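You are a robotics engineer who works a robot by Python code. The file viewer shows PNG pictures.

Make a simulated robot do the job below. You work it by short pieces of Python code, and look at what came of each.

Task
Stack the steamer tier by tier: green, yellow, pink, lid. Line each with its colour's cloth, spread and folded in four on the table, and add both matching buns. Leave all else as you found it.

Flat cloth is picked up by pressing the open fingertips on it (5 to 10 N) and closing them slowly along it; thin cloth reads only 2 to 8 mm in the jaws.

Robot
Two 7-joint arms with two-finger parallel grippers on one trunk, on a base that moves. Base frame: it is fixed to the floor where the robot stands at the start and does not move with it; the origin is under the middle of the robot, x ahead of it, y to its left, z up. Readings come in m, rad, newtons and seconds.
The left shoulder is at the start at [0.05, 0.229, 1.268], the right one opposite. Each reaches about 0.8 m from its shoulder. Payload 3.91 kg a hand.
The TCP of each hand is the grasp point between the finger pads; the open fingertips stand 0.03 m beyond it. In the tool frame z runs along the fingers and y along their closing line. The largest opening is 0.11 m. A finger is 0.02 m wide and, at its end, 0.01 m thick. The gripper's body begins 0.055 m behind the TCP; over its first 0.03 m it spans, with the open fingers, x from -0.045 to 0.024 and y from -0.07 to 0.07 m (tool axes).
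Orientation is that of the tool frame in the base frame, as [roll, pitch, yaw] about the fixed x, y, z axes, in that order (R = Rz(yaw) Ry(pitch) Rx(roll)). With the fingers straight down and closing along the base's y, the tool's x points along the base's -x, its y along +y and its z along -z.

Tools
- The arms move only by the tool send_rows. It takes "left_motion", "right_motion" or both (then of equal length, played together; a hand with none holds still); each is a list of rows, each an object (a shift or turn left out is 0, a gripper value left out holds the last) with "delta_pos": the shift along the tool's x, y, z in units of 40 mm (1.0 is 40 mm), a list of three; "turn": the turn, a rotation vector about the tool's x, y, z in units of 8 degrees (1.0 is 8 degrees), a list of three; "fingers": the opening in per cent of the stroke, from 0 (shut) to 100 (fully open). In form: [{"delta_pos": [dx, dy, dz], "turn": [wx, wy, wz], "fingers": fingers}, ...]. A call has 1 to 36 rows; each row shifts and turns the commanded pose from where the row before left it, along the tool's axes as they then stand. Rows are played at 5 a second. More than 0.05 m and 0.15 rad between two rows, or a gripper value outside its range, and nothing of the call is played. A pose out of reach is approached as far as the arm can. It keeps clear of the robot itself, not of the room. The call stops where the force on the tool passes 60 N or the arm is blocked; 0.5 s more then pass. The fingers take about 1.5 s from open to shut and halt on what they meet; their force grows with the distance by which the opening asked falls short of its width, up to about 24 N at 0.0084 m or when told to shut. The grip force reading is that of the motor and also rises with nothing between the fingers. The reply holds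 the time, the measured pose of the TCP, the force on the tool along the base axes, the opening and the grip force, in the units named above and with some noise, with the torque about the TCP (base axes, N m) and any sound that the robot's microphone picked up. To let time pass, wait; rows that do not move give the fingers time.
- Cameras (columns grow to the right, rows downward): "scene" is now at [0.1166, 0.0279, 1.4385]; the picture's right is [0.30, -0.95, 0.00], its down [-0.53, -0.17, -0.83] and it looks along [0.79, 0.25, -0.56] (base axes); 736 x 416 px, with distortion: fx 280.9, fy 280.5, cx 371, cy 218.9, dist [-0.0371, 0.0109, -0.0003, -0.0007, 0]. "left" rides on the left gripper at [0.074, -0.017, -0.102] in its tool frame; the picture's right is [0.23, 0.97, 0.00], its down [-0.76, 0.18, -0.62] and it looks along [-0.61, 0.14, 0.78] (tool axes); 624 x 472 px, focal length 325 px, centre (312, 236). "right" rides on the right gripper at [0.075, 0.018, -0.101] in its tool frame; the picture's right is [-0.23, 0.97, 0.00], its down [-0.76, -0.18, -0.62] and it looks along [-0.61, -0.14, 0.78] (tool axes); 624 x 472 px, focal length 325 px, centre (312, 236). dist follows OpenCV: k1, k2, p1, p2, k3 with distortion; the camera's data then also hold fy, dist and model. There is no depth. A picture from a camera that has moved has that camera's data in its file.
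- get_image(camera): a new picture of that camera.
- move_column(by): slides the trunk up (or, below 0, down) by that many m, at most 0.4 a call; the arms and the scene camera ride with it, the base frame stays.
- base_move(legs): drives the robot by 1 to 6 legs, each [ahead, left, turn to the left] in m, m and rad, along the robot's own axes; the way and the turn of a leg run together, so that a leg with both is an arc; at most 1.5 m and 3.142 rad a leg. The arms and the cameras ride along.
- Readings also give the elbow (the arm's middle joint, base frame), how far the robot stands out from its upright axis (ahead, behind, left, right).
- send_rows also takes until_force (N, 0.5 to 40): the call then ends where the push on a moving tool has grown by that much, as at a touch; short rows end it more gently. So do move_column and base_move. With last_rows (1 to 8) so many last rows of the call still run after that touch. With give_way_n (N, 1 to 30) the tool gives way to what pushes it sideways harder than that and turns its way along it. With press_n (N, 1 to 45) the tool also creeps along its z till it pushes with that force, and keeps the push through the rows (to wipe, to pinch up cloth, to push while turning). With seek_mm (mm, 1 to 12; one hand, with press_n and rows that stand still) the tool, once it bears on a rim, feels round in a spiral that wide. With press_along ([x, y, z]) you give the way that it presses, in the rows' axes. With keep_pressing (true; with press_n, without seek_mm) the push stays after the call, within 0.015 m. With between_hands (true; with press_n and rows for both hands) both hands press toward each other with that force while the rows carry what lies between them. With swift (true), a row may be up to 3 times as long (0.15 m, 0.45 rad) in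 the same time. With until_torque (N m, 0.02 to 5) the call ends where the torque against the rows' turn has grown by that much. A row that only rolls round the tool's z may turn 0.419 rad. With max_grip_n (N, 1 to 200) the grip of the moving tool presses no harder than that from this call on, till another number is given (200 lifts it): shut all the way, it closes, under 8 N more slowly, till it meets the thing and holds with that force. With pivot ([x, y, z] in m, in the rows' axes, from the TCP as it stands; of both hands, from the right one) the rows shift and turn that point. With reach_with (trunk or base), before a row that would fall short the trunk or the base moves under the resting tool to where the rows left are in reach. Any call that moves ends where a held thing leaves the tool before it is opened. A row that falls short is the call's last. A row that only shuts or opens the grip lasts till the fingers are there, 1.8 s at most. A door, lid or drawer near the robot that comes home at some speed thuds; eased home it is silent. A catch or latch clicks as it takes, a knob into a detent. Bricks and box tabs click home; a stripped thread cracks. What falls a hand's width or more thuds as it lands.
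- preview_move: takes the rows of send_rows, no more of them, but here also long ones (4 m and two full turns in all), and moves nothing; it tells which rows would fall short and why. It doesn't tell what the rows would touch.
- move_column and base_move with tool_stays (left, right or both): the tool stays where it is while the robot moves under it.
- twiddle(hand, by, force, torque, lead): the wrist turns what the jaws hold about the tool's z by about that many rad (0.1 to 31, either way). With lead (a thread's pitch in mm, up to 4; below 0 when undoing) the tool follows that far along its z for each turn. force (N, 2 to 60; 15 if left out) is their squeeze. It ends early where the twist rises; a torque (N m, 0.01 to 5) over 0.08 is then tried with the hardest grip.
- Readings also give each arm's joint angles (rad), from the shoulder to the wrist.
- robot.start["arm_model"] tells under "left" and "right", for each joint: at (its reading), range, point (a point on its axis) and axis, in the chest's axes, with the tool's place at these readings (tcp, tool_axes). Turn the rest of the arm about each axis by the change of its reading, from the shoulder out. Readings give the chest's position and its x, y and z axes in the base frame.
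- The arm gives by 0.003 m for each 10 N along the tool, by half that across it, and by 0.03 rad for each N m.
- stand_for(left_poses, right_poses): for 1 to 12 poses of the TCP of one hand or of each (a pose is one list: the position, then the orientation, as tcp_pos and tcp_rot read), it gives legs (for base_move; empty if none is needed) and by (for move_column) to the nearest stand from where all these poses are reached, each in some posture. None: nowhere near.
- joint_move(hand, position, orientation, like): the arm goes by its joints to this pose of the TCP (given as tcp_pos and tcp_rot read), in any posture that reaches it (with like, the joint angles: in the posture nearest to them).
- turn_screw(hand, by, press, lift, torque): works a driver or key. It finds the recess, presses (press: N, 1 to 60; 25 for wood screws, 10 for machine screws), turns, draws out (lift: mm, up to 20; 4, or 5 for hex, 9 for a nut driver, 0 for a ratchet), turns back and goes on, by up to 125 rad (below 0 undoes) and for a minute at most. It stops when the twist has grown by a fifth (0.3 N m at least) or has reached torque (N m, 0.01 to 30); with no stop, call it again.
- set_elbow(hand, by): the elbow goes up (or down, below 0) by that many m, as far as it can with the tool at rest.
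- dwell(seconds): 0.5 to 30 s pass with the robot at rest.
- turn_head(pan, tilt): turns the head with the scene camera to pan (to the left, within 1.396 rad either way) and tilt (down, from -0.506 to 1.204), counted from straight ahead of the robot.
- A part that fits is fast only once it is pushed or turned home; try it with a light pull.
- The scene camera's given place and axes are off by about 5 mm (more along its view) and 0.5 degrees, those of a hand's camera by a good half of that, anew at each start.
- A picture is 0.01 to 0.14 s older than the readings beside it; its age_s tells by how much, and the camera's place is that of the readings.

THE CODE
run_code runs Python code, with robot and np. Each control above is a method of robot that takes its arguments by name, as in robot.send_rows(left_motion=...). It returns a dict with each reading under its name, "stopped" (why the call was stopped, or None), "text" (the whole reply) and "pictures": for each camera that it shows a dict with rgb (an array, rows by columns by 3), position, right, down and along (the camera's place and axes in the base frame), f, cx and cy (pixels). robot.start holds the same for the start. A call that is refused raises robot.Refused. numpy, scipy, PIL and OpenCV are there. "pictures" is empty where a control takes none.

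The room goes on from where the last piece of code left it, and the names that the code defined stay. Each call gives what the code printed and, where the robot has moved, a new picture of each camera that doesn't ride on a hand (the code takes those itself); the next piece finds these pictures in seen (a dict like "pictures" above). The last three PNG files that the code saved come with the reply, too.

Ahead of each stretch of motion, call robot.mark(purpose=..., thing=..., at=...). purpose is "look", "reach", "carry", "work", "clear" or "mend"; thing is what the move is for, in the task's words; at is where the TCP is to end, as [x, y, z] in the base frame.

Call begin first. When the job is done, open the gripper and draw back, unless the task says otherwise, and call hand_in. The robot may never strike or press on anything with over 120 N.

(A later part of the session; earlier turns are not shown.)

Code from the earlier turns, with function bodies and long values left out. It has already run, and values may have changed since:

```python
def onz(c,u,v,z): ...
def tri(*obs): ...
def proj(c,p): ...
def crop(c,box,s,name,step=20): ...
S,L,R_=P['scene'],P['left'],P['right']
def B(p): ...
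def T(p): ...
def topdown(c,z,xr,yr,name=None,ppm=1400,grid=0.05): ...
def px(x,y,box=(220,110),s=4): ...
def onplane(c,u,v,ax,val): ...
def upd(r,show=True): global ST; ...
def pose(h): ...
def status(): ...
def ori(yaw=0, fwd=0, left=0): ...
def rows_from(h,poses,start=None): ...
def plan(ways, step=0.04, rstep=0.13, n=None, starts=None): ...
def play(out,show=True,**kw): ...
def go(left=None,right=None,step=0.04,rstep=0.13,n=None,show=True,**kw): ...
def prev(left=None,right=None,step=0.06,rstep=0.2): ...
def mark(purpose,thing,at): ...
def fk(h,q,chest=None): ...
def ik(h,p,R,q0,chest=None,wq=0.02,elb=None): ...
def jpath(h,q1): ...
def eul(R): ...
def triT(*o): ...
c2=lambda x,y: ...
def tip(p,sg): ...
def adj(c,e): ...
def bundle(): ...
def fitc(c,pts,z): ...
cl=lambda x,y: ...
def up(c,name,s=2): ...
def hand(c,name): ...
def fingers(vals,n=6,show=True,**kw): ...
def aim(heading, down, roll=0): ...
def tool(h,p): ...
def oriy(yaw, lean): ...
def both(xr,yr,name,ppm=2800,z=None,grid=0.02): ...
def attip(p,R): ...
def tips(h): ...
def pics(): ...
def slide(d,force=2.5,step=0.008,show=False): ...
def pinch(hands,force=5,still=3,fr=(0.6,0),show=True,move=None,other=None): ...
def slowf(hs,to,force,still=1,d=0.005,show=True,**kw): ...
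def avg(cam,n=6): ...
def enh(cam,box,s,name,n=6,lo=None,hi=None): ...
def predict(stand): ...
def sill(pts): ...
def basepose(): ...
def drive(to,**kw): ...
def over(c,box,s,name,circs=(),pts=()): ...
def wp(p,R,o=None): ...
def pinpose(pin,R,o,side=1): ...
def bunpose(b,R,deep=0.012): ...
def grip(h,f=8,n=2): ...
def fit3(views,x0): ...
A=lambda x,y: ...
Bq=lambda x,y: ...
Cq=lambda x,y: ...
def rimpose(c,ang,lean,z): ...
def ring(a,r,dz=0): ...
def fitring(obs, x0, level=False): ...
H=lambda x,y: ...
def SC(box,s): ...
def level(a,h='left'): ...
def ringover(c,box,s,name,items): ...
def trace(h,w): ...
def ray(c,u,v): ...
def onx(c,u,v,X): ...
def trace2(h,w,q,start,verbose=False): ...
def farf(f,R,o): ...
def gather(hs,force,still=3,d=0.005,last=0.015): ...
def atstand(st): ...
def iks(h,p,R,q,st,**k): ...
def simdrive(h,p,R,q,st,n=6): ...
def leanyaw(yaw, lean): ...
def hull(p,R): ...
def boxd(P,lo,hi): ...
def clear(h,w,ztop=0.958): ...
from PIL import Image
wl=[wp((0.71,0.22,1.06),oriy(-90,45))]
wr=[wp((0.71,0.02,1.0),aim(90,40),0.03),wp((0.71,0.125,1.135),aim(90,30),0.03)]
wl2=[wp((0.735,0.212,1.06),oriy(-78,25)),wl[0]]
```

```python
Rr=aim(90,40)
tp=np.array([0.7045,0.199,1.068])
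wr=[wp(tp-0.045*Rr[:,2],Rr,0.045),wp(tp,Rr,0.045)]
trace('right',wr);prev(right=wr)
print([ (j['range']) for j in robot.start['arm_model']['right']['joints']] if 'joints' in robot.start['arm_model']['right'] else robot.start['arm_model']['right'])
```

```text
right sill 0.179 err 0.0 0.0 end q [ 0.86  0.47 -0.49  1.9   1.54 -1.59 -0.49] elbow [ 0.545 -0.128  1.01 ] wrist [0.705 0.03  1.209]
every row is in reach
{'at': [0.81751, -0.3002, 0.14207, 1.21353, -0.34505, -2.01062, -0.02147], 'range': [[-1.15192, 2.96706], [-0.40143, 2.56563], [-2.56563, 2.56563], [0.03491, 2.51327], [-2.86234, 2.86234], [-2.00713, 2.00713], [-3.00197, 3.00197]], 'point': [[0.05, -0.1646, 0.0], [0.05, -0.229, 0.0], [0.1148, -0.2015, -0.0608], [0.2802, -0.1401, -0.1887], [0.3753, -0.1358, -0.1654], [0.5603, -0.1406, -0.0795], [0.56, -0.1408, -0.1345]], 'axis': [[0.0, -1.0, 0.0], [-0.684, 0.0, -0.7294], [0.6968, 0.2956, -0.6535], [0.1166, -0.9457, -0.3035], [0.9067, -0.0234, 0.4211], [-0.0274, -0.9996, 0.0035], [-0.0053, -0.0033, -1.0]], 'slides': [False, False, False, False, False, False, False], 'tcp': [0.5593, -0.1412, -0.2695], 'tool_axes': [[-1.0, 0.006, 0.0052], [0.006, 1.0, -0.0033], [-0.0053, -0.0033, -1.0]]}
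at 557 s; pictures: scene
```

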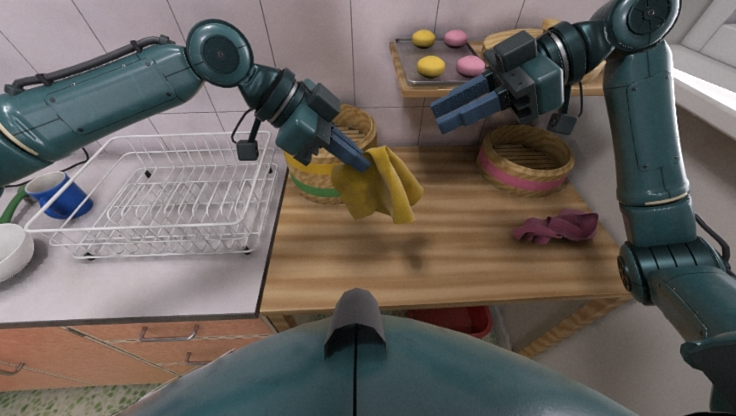

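```python
Rr=aim(90,45)
wr=[wp(tp-0.045*Rr[:,2],Rr,0.045),wp(tp,Rr,0.045)]
mark('mend','yellow cloth',wr[-1][0])
go(right=wr,step=0.025)
pics()
enh('scene',(310,90,450,230),7,'s.png',n=8)
hand(R_,'r.png');print(tips('right'))
```

```text
["right joints allow a turn about the tool's z of: [3.491, -2.443]", 'stops so far: 1']
t 558.8 stopped None base [0.2677 0.231 ] 0.002 chest z 1.1799
  left [0.7097 0.2417 1.0814] z [ 0.   -0.71 -0.71] y [1. 0. 0.] open 0.0022 gf 8.5 F [-0.5 -0.1 -0.1] elb [0.57  0.637 1.161] q [ 1.48  0.66 -1.34  1.83  1.88 -1.04 -0.48]
  right [0.705  0.1782 1.0886] z [-0.    0.71 -0.71] y [-1. -0.  0.] open 0.0449 gf 0.2 F [-0.3 -0.3  0.1] elb [ 0.557 -0.126  1.025] q [ 0.93  0.46 -0.55  1.88  1.53 -1.64 -0.45]
[0.7049 0.1995 1.0674]
at 560 s; pictures: scene, s.png, r.png
```

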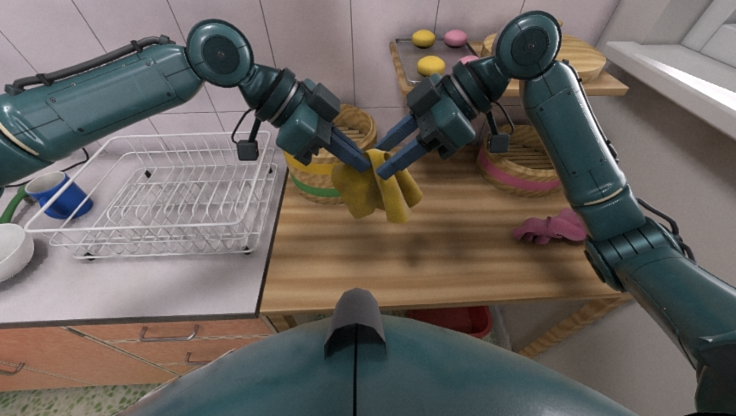

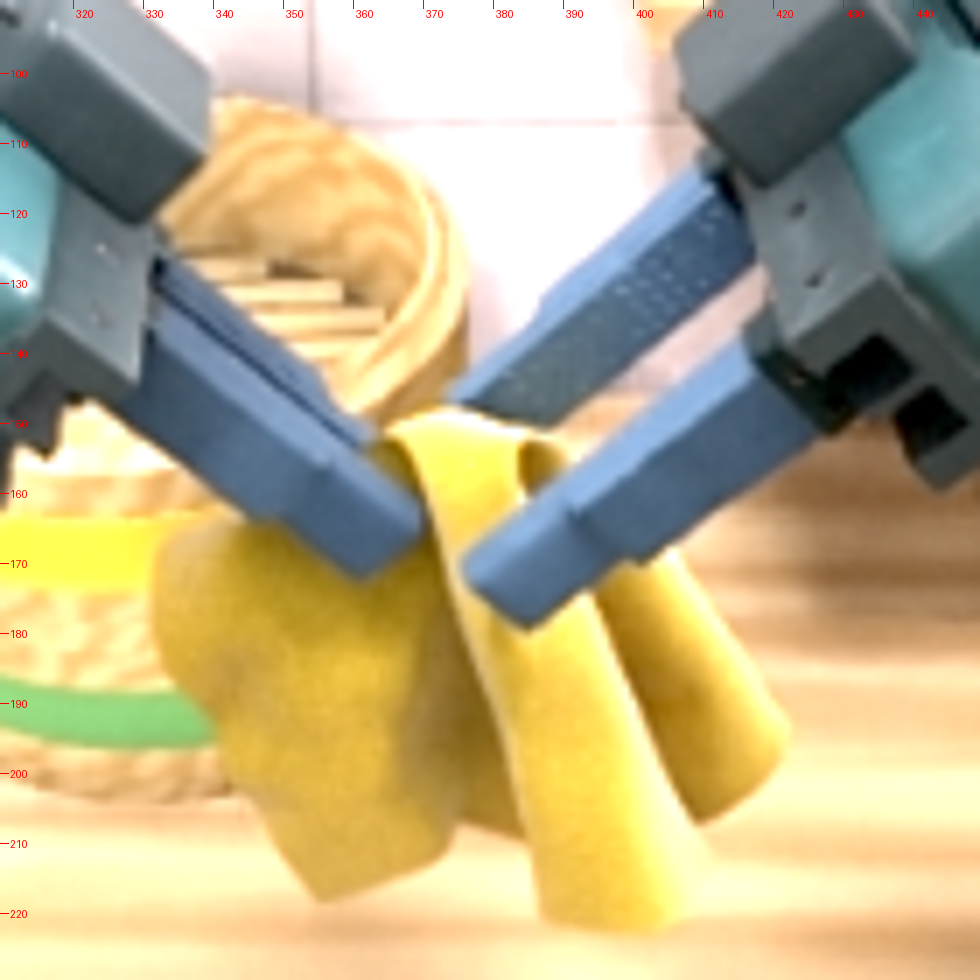

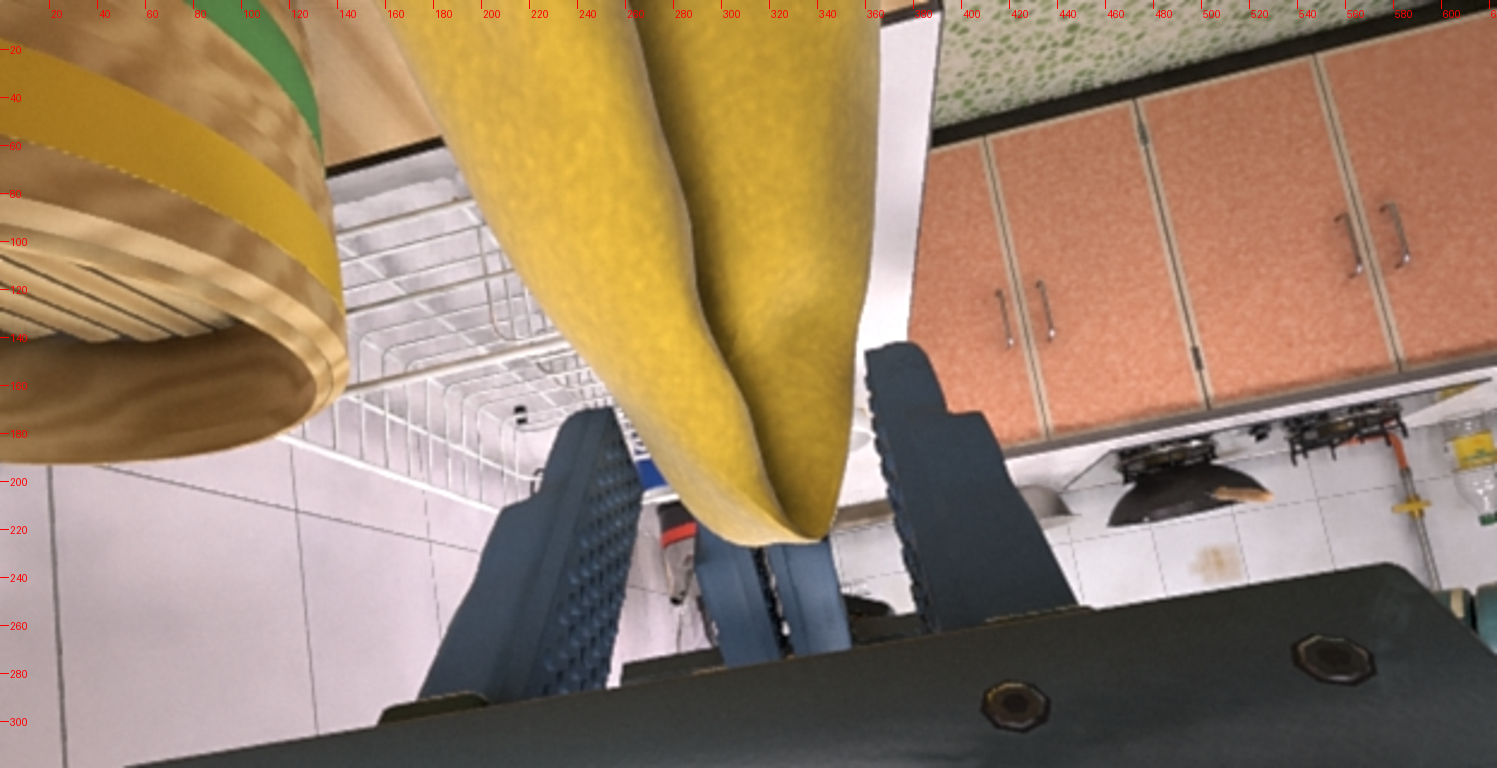

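```python
wl=[wp((0.707,0.229,1.064),oriy(-90,15))]
wr=[wp(tp,Rr,0.075)]
trace('left',wl)
mark('mend','yellow cloth',wl[-1][0])
go(left=wl,right=wr,rstep=0.1)
pics()
enh('scene',(310,90,450,230),7,'s.png',n=8)
hand(R_,'r.png');hand(L,'l.png');print(tips('right'))
```

```text
left sill 0.633 err 0.0 0.0 end q [ 1.75  0.41 -1.5   1.67  1.83 -1.45 -0.29] elbow [0.603 0.565 1.235] wrist [0.707 0.286 1.277]
["left joints allow a turn about the tool's z of: [2.618, -3.84]", "right joints allow a turn about the tool's z of: [3.491, -2.443]", 'stops so far: 1']
t 561.4 stopped None base [0.2677 0.231 ] 0.002 chest z 1.1793
  left [0.7073 0.2371 1.0931] z [-0.   -0.26 -0.97] y [ 1. -0. -0.] open 0.0022 gf 8.8 F [-0.4 -0.2  0. ] elb [0.603 0.565 1.235] q [ 1.76  0.4  -1.5   1.67  1.84 -1.44 -0.3 ]
  right [0.7046 0.1768 1.0892] z [ 0.    0.71 -0.71] y [-1. -0. -0.] open 0.0749 gf 0.1 F [-0.5 -0.3 -0.1] elb [ 0.556 -0.127  1.024] q [ 0.93  0.47 -0.55  1.89  1.53 -1.64 -0.45]
[0.7046 0.198  1.068 ]
at 562 s; pictures: scene, s.png, r.png, l.png
```

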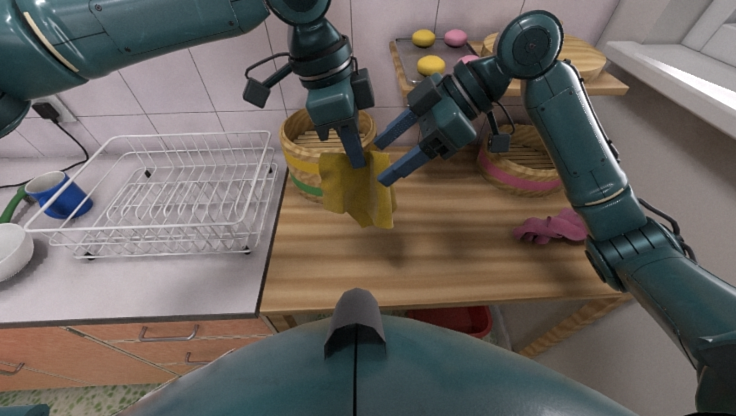

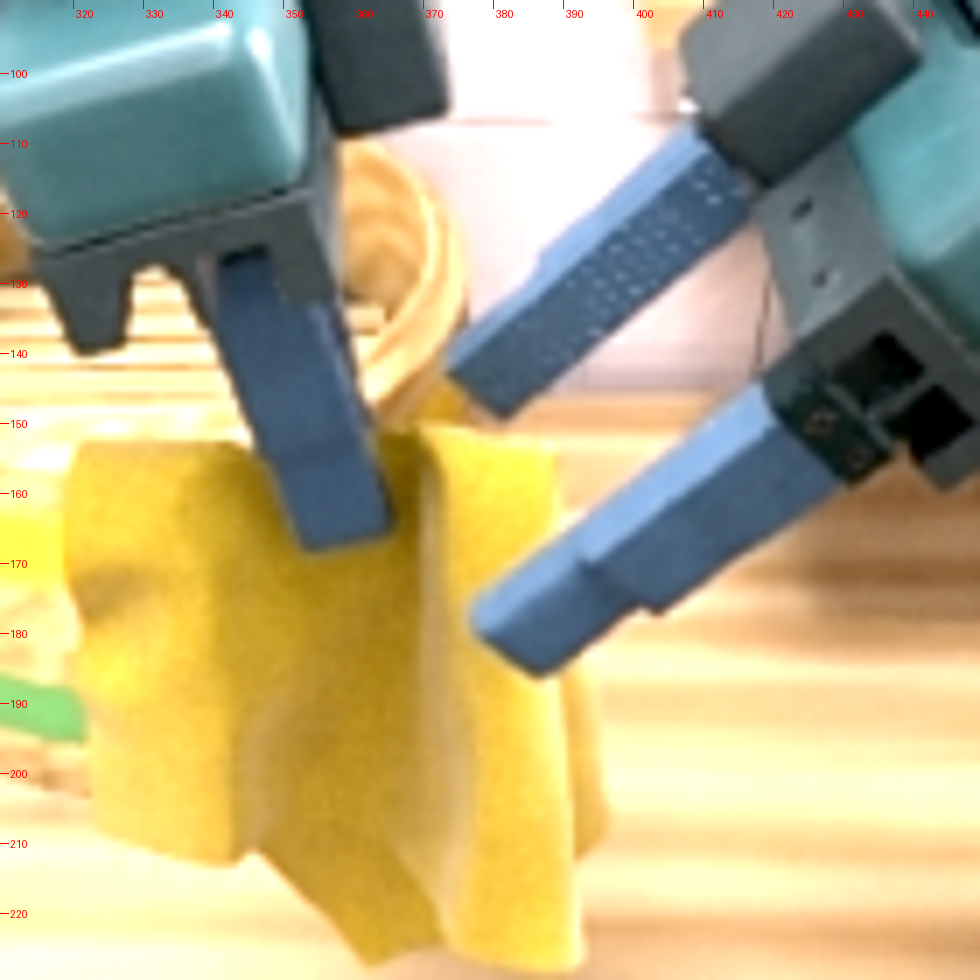

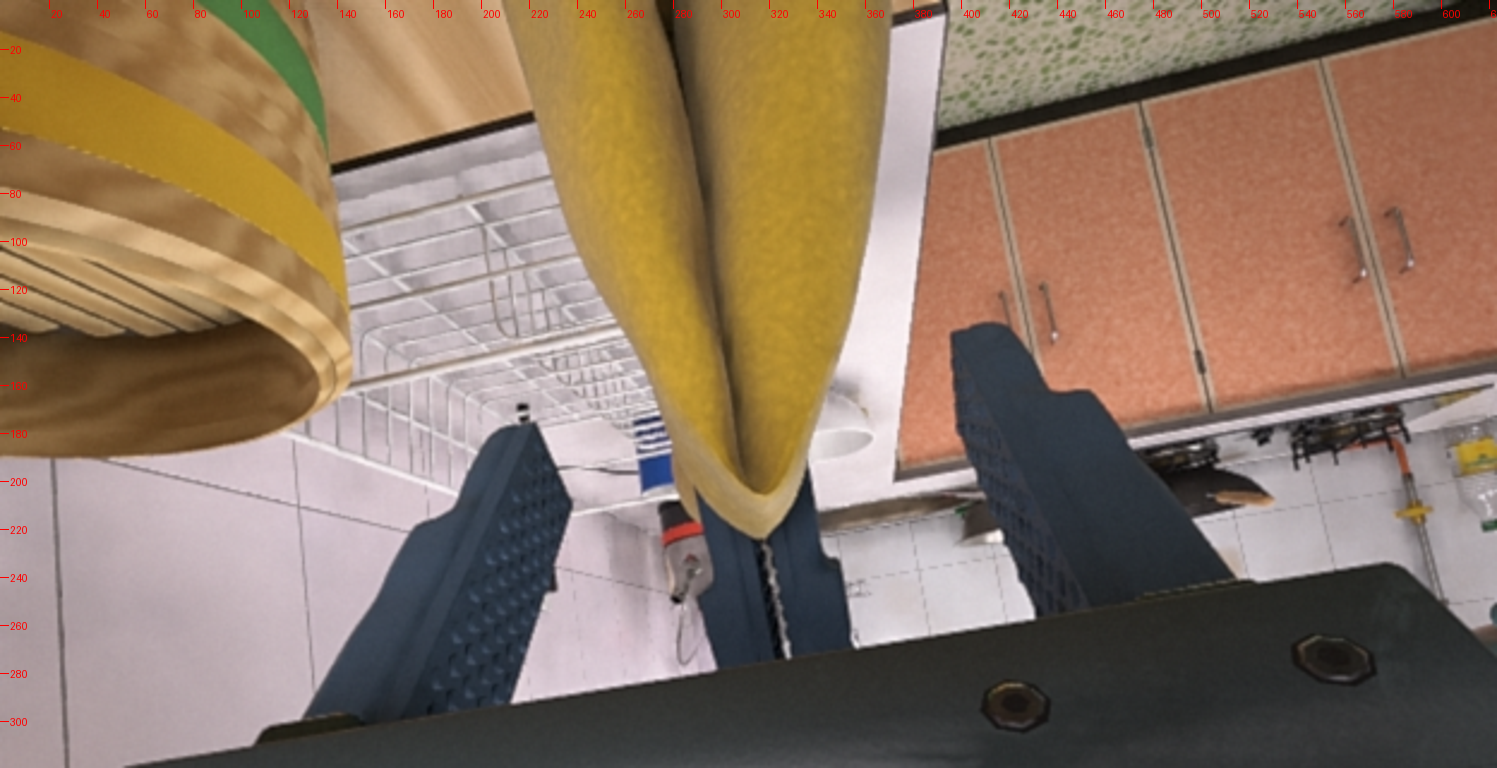

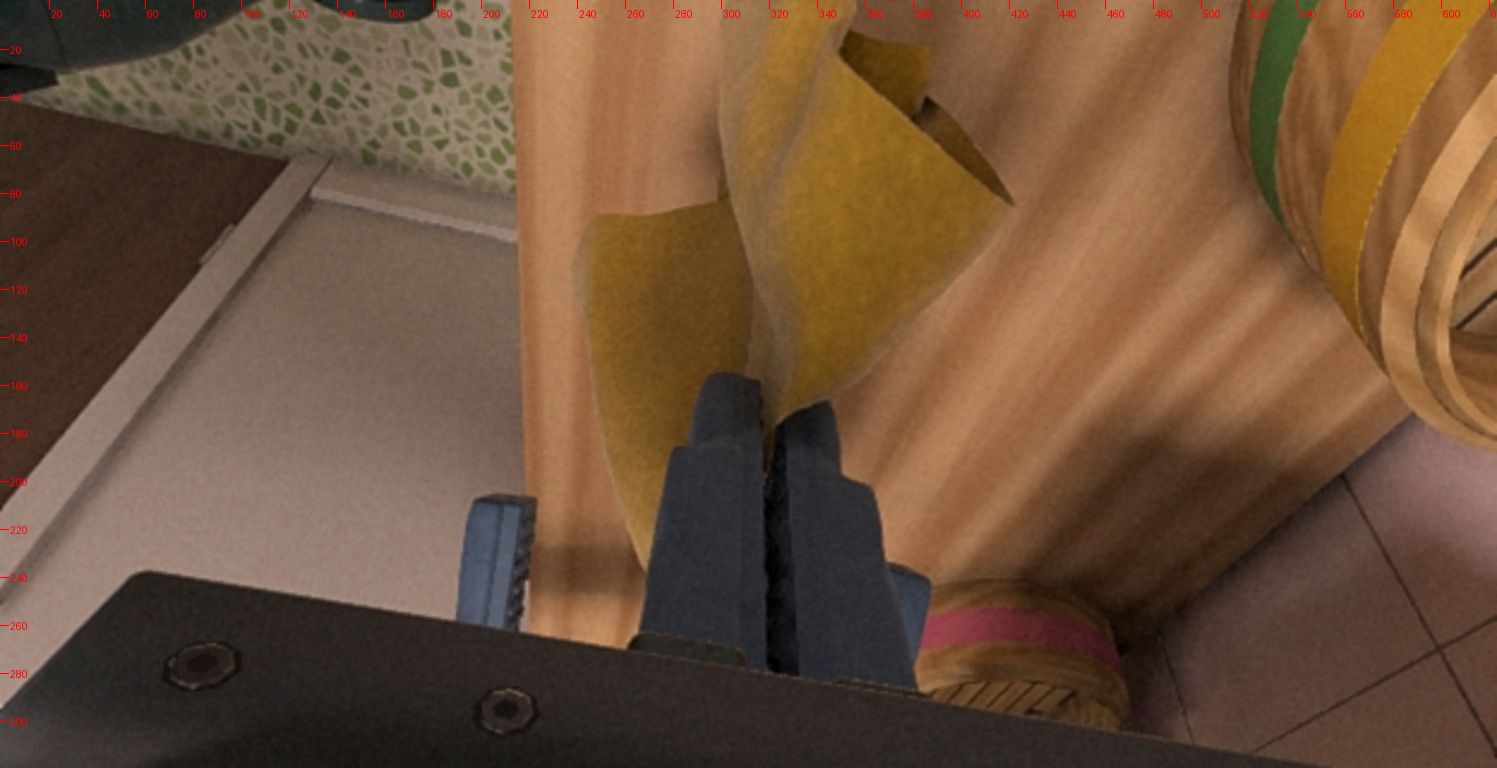

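```python
ap,e=triT((S,388,153),(R_,315,205));print(ap,e)
p,R=pose('right');print('in tool from tips',R.T@(ap-tips('right')))
print(triT((S,371,150),(R_,317,223)))
```

```text
[0.7021 0.1861 1.0815] [0.0012, 0.0012]
in tool from tips [-0.0011  0.0025 -0.018 ]
(array([0.7053, 0.2105, 1.0852]), [0.0011, 0.0011])
at 562 s; pictures: none, as the robot has not moved
```

```python
tp2=np.array([0.7035,0.198,1.062])
mark('mend','yellow cloth',attip(tp2,Rr))
p0,_=pose('right');p1=attip(tp2,Rr)
os_=[0.062,0.05,0.04,0.032,0.025,0.019,0.014]
play({'right':[(p0+(p1-p0)*min(1,(i+1)/3),Rr,o) for i,o in enumerate(os_)]},False)
upd(robot.send_rows(right_motion=[{'fingers':0}],max_grip_n=200))
pics()
enh('scene',(310,90,450,230),7,'s.png',n=8)
hand(R_,'r.png')
```

```text
['left_mean force: [-1.19, 0.1, -0.39]', 'right_mean force: [0.86, -0.74, 0.38]', "right joints allow a turn about the tool's z of: [3.491, -2.443]", 'stops so far: 1']
t 574.8 stopped None base [0.2677 0.231 ] 0.002 chest z 1.1793
  left [0.7059 0.2369 1.0927] z [-0.01 -0.26 -0.97] y [ 1.   -0.   -0.01] open 0.0025 gf 8.9 F [-3.2  0.6  0. ] elb [0.603 0.565 1.235] q [ 1.76  0.4  -1.5   1.67  1.84 -1.44 -0.29]
  right [0.7041 0.1767 1.0837] z [ 0.01  0.7  -0.71] y [-1.    0.01 -0.  ] open 0.0036 gf 4.1 F [ 2.5 -1.   0. ] elb [ 0.554 -0.129  1.022] q [ 0.92  0.47 -0.55  1.9   1.51 -1.63 -0.44]
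at 575 s; pictures: scene, s.png, r.png
```

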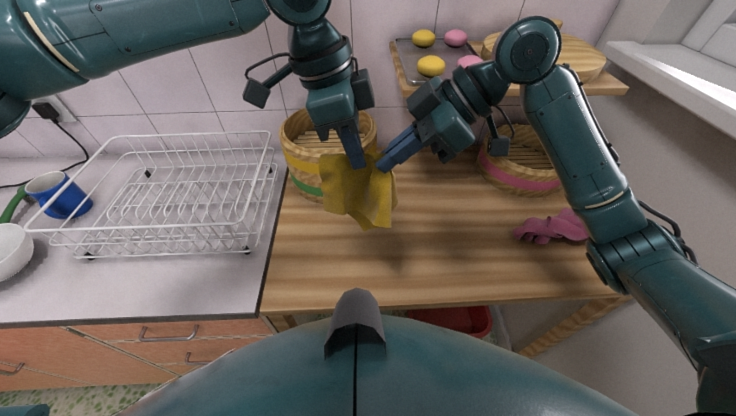

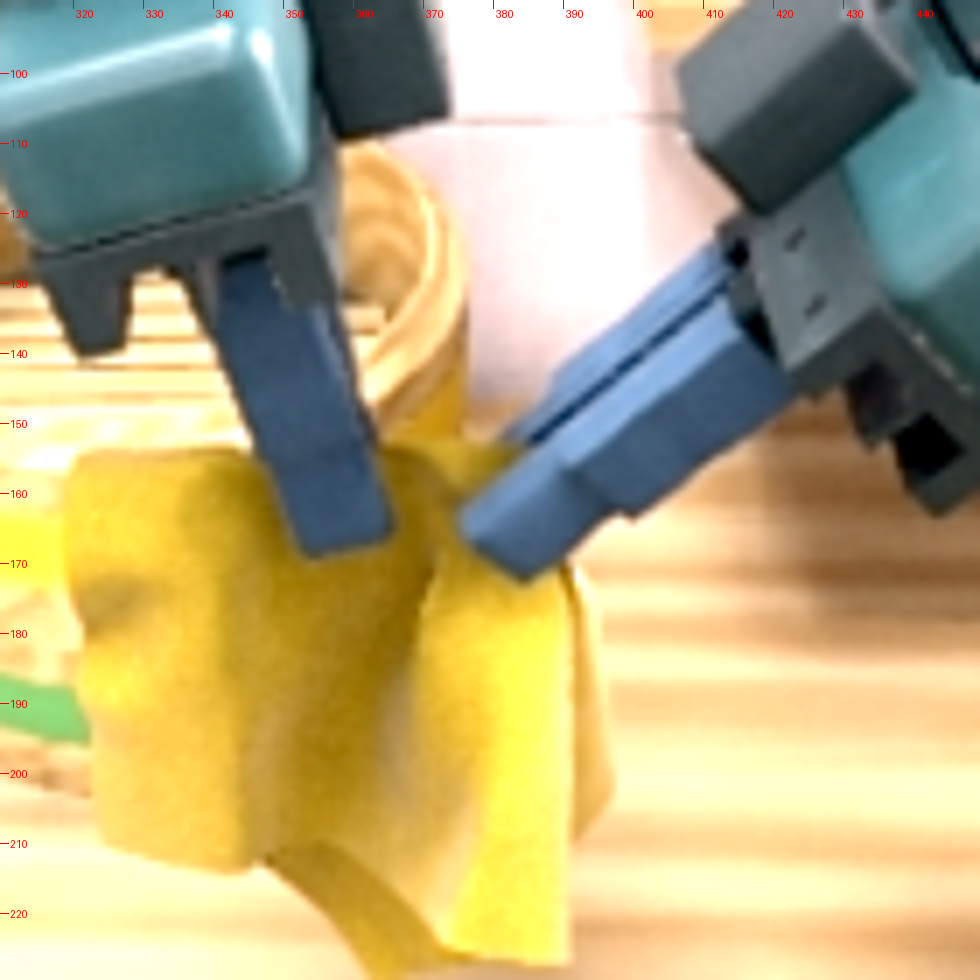

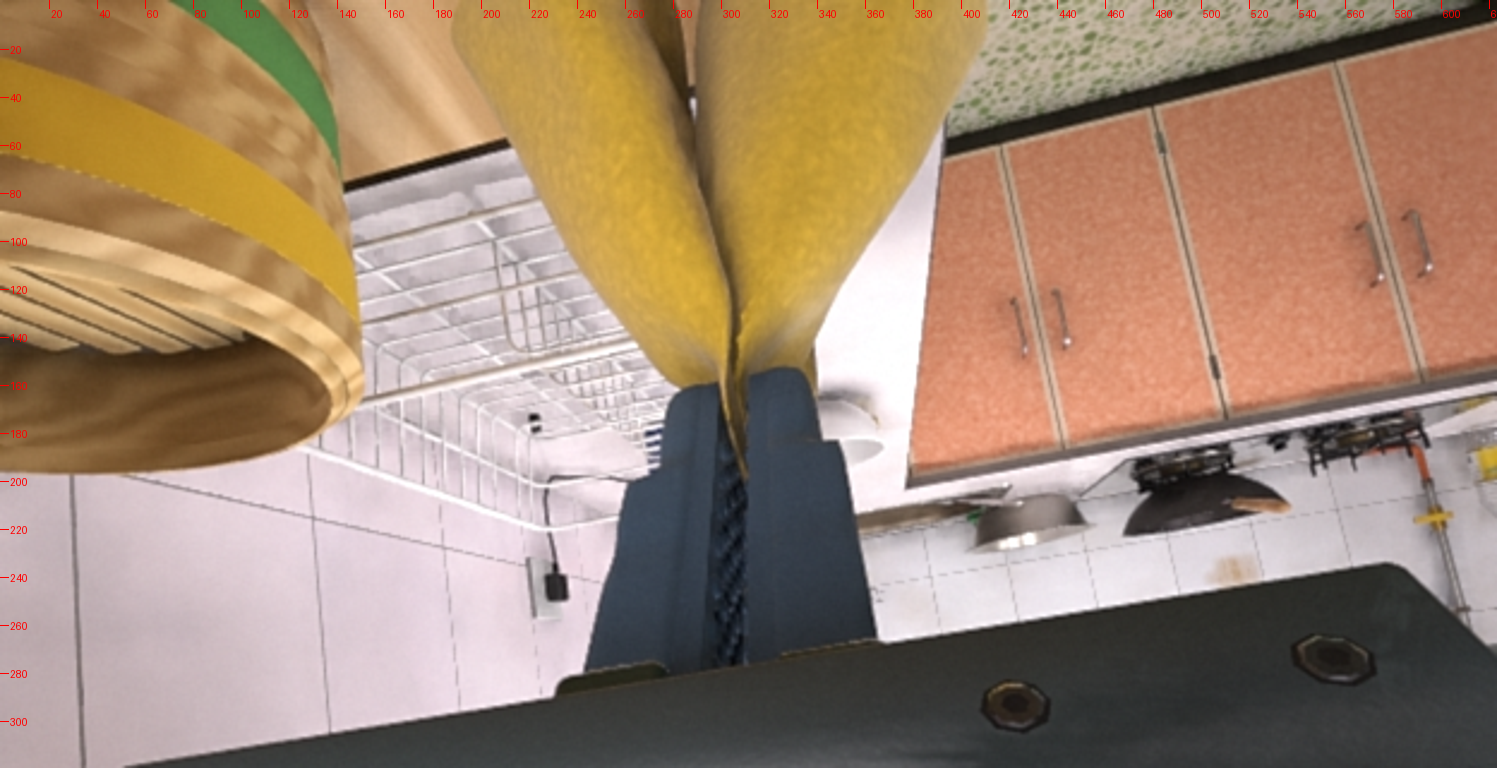

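```python
Rr2=aim(90,75)
wl=[wp((0.707,0.229,1.064),oriy(-90,15),0.04),wp((0.705,0.25,1.085),oriy(-90,25),0.05),wp((0.70,0.275,1.05),oriy(-90,48),0.05)]
wr=[wp(tp2,Rr,None),wp((0.702,0.195,1.05),aim(90,55)),wp((0.70,0.19,1.02),Rr2)]
trace('left',wl);trace('right',wr)
mark('mend','yellow cloth',wl[-1][0])
upd(robot.send_rows(left_motion=[{'fingers':40}]),False)
go(left=wl[1:],right=wr[1:],step=0.03,rstep=0.1)
pics()
enh('scene',(310,130,450,270),7,'s.png',n=8)
hand(R_,'r.png');hand(L,'l.png')
```

```text
left sill 0.634 err 0.0 0.0 end q [ 1.41  0.86 -1.32  1.91  1.98 -1.02 -0.64] elbow [0.531 0.682 1.15 ] wrist [0.7   0.438 1.197]
right sill 0.208 err 0.0 0.0 end q [ 1.14  0.37 -0.85  1.82  1.35 -1.93 -0.32] elbow [ 0.593 -0.095  1.068] wrist [0.7   0.133 1.233]
["left joints allow a turn about the tool's z of: [2.443, -4.189]", "right joints allow a turn about the tool's z of: [3.316, -2.618]", 'stops so far: 1']
t 577.8 stopped None base [0.2677 0.231 ] 0.002 chest z 1.1796
  left [0.7003 0.2974 1.0693] z [-0.   -0.75 -0.67] y [ 1.    0.   -0.01] open 0.0504 gf 0.1 F [-1.   0.   0.1] elb [0.531 0.682 1.147] q [ 1.4   0.86 -1.3   1.91  1.98 -1.03 -0.63]
  right [0.7001 0.1823 1.0488] z [-0.01  0.26 -0.96] y [-1.   -0.01  0.  ] open 0.0029 gf 2.9 F [-0.5 -0.3 -0.1] elb [ 0.596 -0.12   1.107] q [ 1.28  0.46 -1.03  1.82  1.48 -1.76 -0.3 ]
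at 578 s; pictures: scene, s.png, r.png, l.png
```

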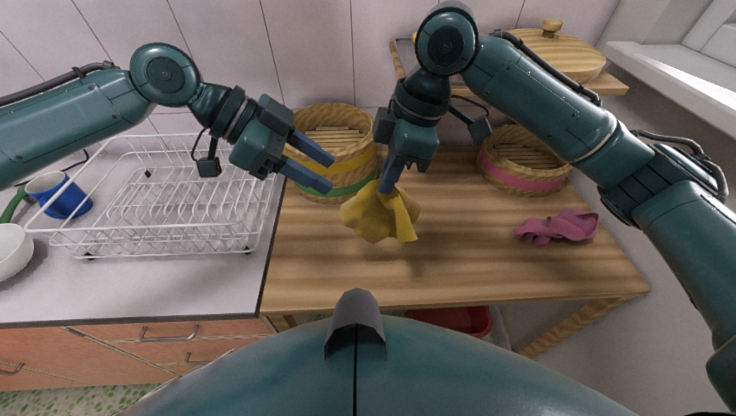

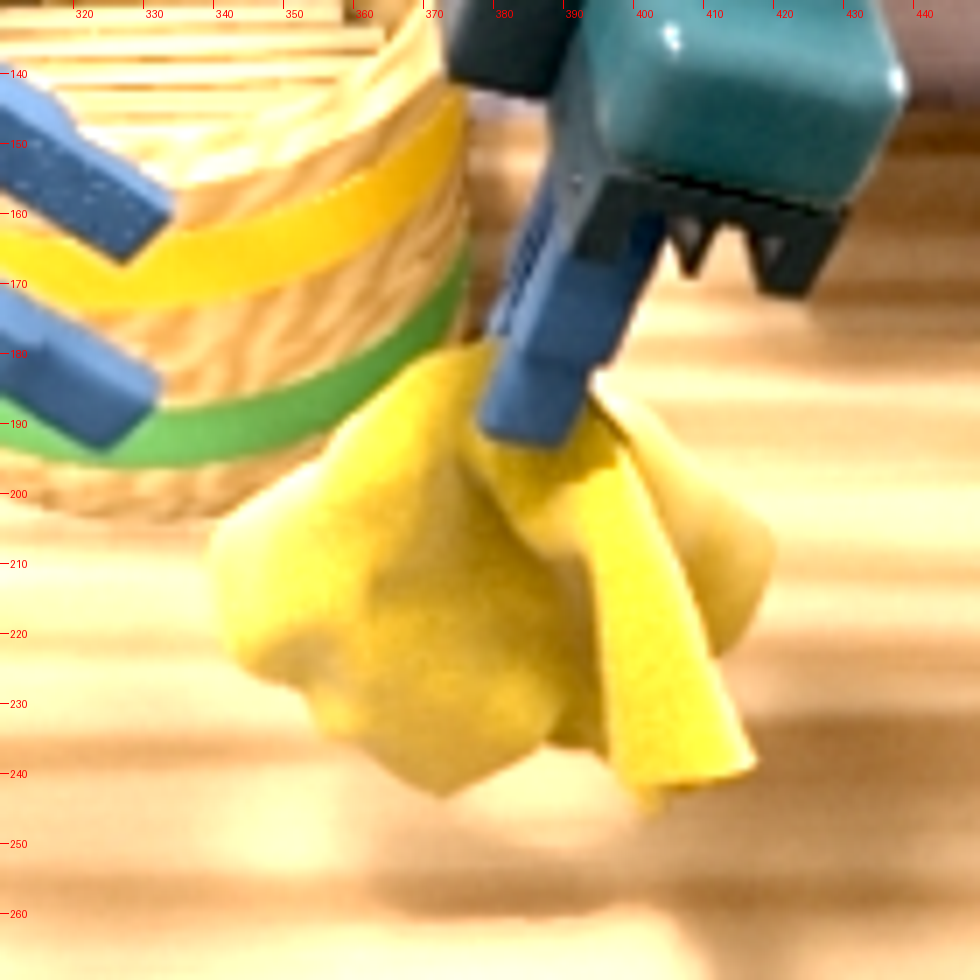

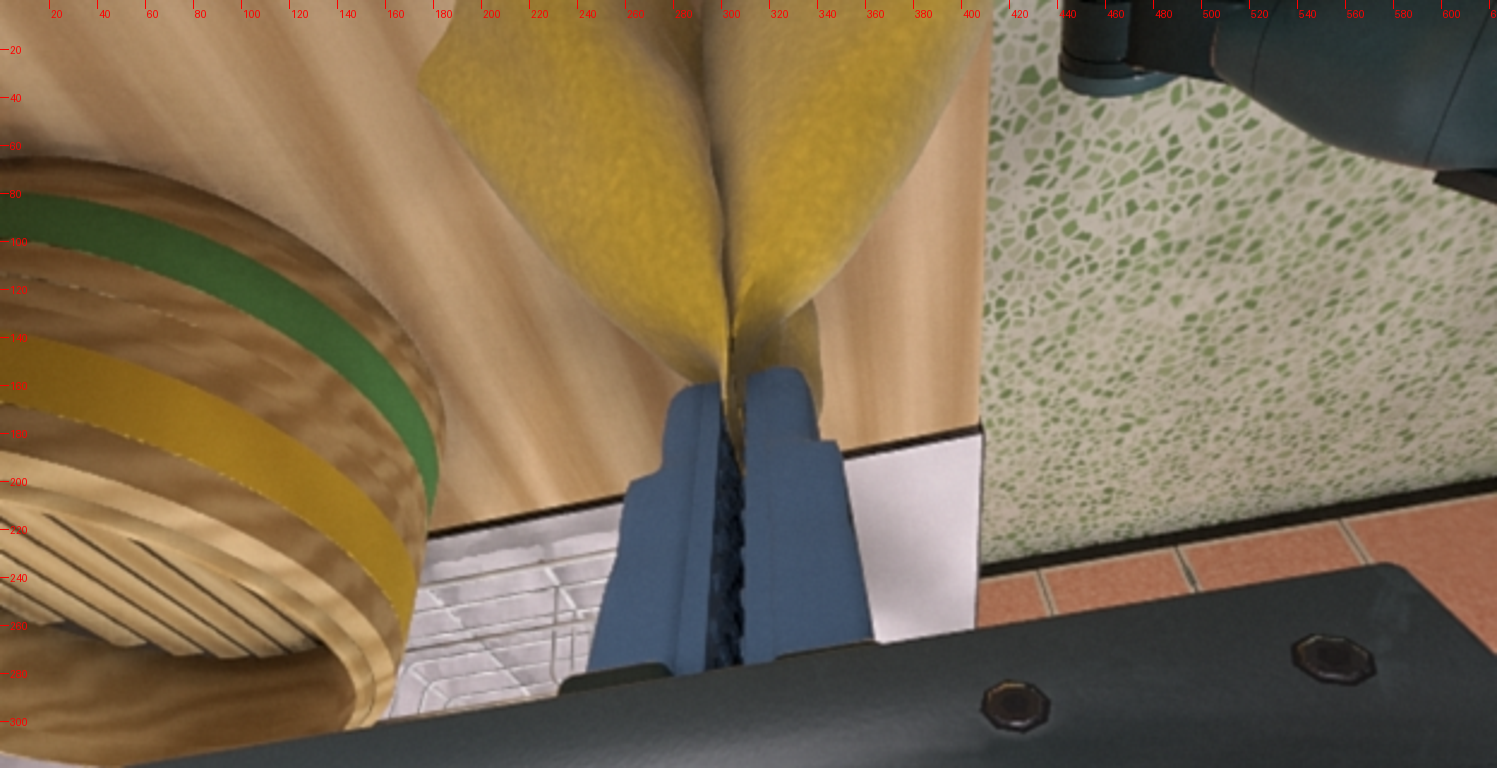

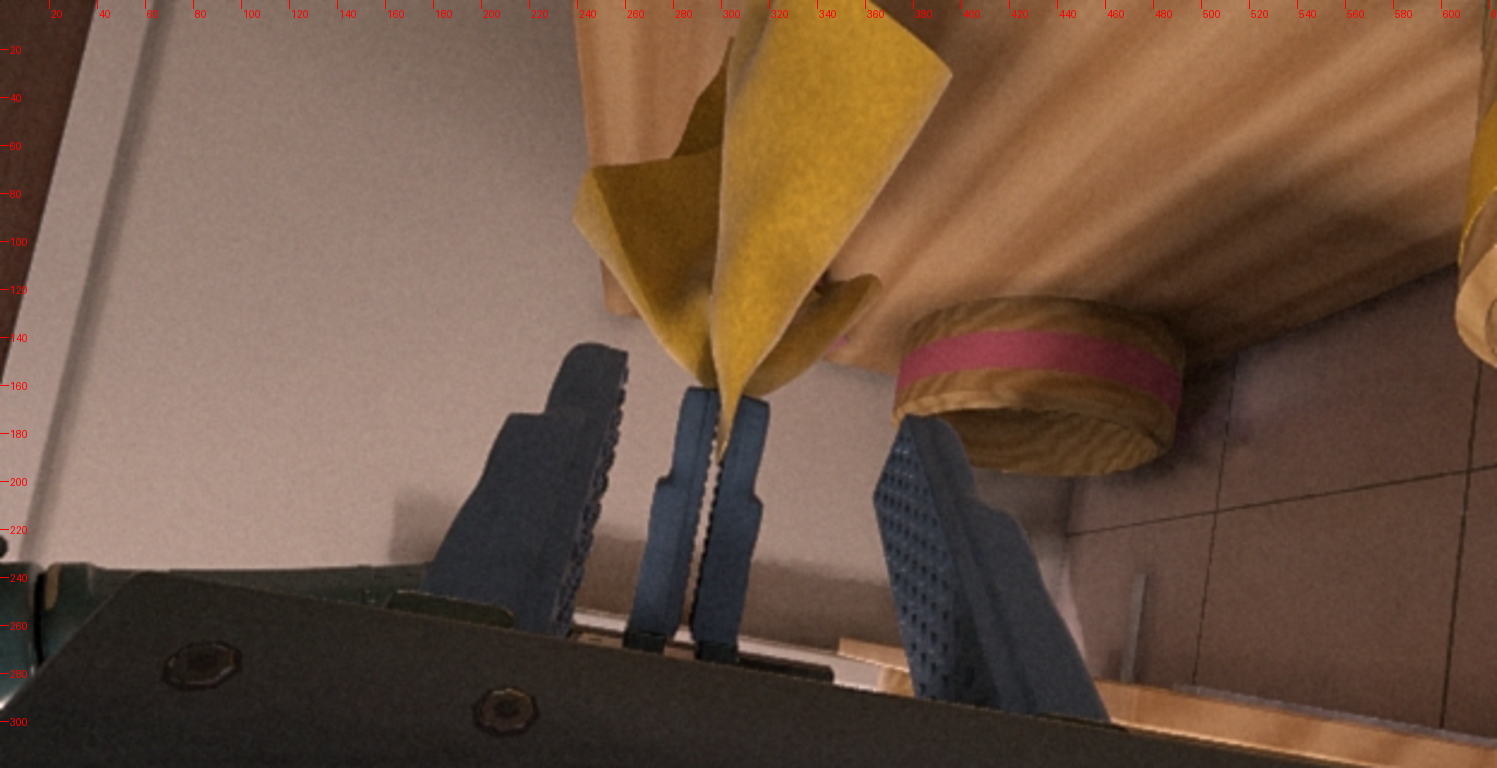

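```python
enh('left',(200,0,420,200),4.5,'l.png',n=6,lo=15,hi=130)
enh('scene',(330,170,430,255),11,'s.png',n=12,lo=40,hi=170)
print(tips('right'))
print('inner front',triT((S,402,245),(L,304,15)))
print('front lobe',triT((S,397,241),(L,246,70)),triT((S,417,238),(L,239,92)))
print('second crease end',triT((S,339,208),(L,396,31)))
print('back lobe',triT((S,420,208),(R_,174,33)))
print(onx(S,372,243,0.69))
```

```text
[0.7    0.1902 1.0199]
inner front (array([0.6817, 0.1511, 0.879 ]), [0.0005, 0.0005])
front lobe (array([0.644 , 0.1693, 0.9485]), [0.0012, 0.0012]) (array([0.64  , 0.1382, 0.9553]), [0.002, 0.002])
second crease end (array([0.7253, 0.2664, 0.9546]), [0.0068, 0.0068])
back lobe (array([0.7365, 0.1279, 0.9476]), [0.0189, 0.0189])
[0.69   0.209  0.8788]
at 578 s; pictures: l.png, s.png
```

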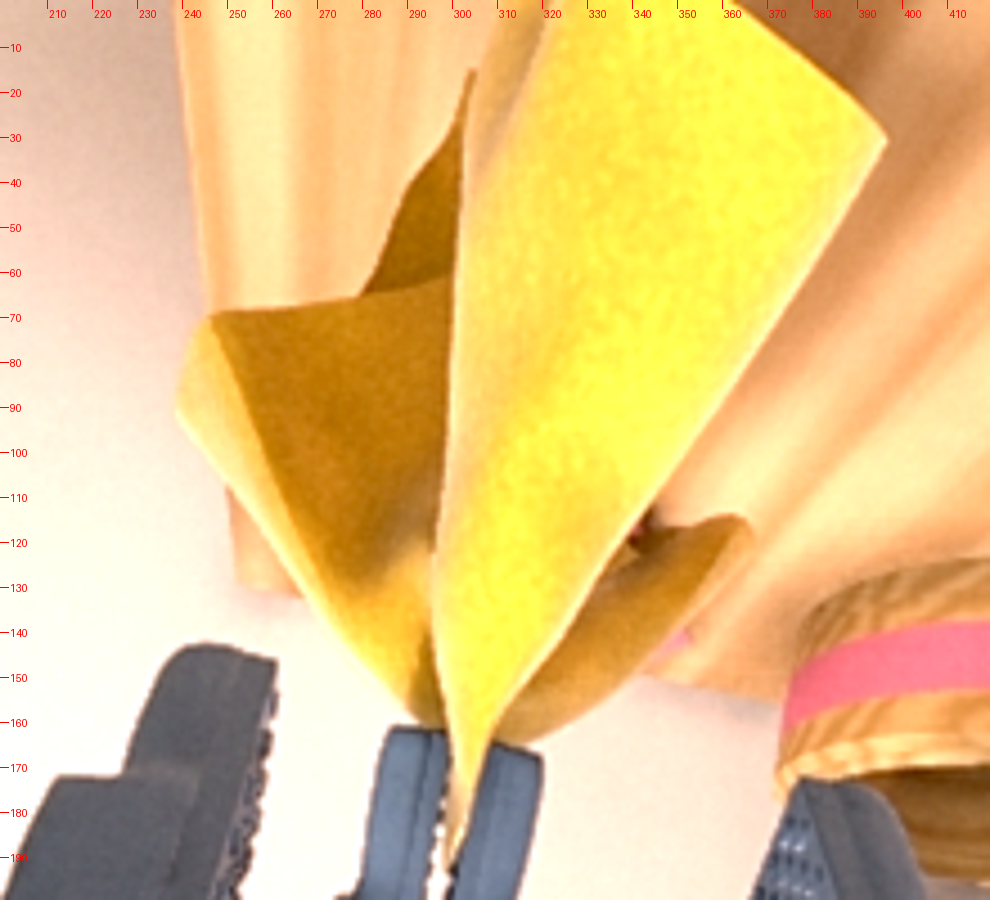

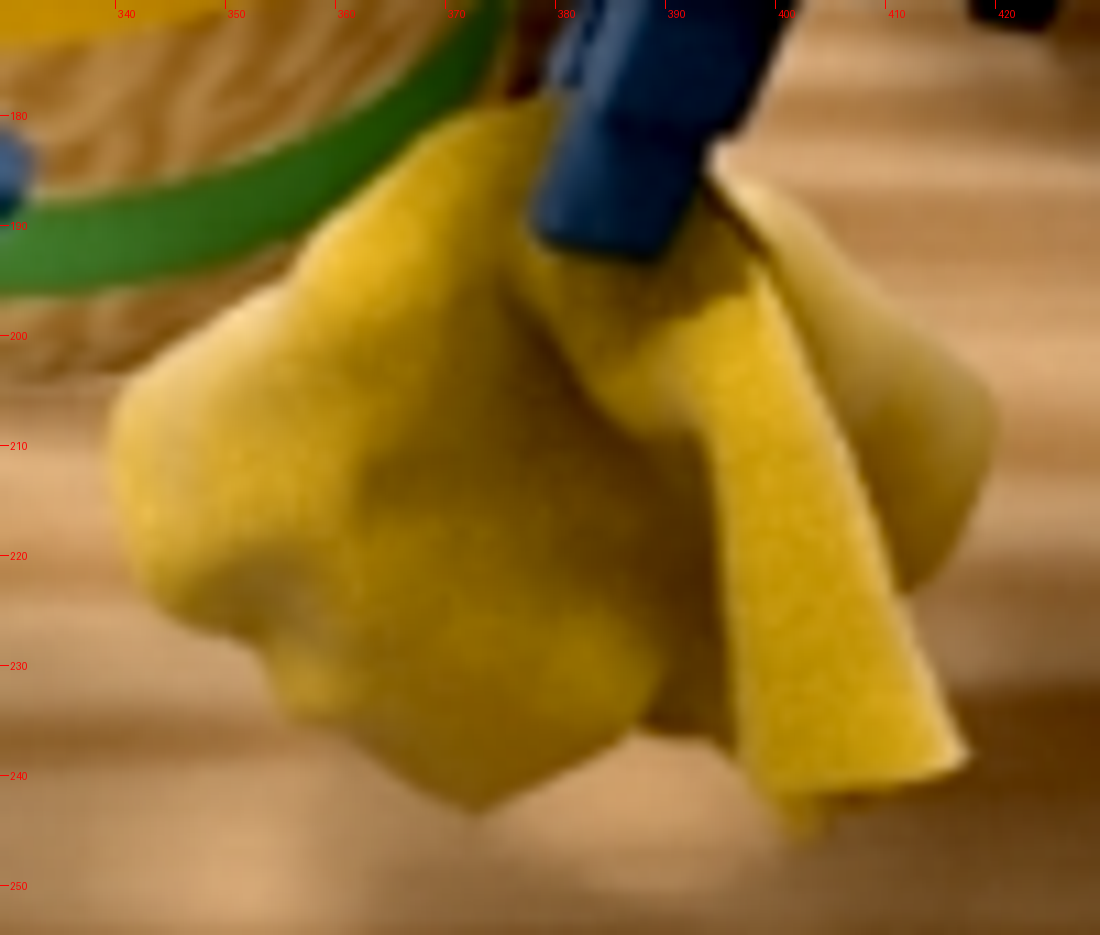

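```python
wr=[wp((0.685,0.175,1.15),aim(90,60)),wp((0.67,0.16,1.27),aim(90,45))]
wl=[wp((0.685,0.31,1.06),aim(-90,10),0.035),wp((0.67,0.31,1.10),aim(-90,-30),0.024)]
trace('left',wl);trace('right',wr);prev(left=wl,right=wr)
```

```text
left sill 0.785 err 0.0 0.0 end q [ 0.33  0.68 -0.51  1.83  2.84 -1.   -1.7 ] elbow [0.411 0.648 0.952] wrist [0.67  0.501 0.99 ]
right sill 0.184 err 0.0 0.0 end q [ 1.51  0.55 -0.58  1.72  1.95 -1.77 -0.21] elbow [ 0.591 -0.149  1.18 ] wrist [0.67  0.004 1.426]
every row is in reach
at 578 s; pictures: scene
```

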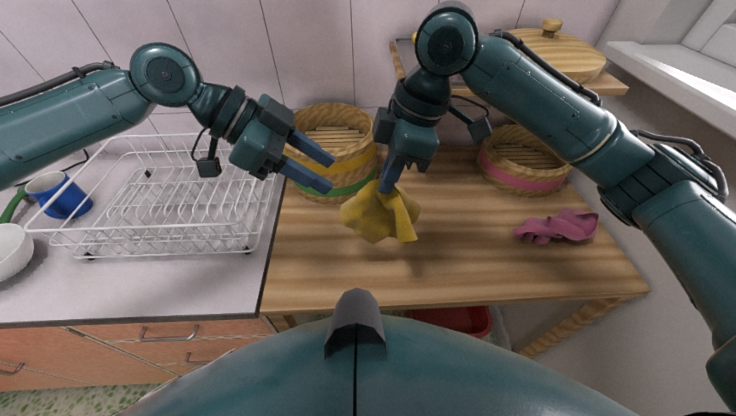

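```python
wr=[wp((0.675,0.175,1.16),aim(90,60)),wp((0.645,0.16,1.29),aim(90,45))]
wl=[wp((0.675,0.31,1.07),aim(-90,10),0.035),wp((0.645,0.305,1.125),aim(-90,-28),0.024)]
trace('left',wl);trace('right',wr)
mark('mend','yellow cloth',wl[-1][0])
go(left=wl,right=wr,step=0.035)
pics()
hand(R_,'r.png');hand(L,'l.png')
```

```text
left sill 0.785 err 0.0 0.0 end q [ 0.31  0.76 -0.5   1.99  2.84 -0.89 -1.66] elbow [0.401 0.666 0.964] wrist [0.645 0.499 1.022]
right sill 0.186 err 0.0 0.0 end q [ 1.56  0.55 -0.56  1.76  1.99 -1.78 -0.12] elbow [ 0.591 -0.149  1.193] wrist [0.645 0.004 1.446]
["left joints allow a turn about the tool's z of: [1.92, -4.538]", "right joints allow a turn about the tool's z of: [3.665, -2.967]", 'stops so far: 1']
t 580.6 stopped None base [0.2677 0.231 ] 0.002 chest z 1.1802
  left [0.6447 0.3314 1.1112] z [-0.   -0.88  0.47] y [1.   0.   0.01] open 0.0244 gf 0.0 F [-0.8 -1.2  2.1] elb [0.396 0.651 0.949] q [ 0.26  0.69 -0.42  1.99  2.74 -0.92 -1.57]
  right [0.6447 0.1393 1.3118] z [ 0.    0.7  -0.71] y [-1.  0. -0.] open 0.0029 gf 2.6 F [-0.  -0.1 -0.1] elb [ 0.584 -0.158  1.202] q [ 1.59  0.59 -0.62  1.76  2.03 -1.74 -0.14]
at 581 s; pictures: scene, r.png, l.png
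```

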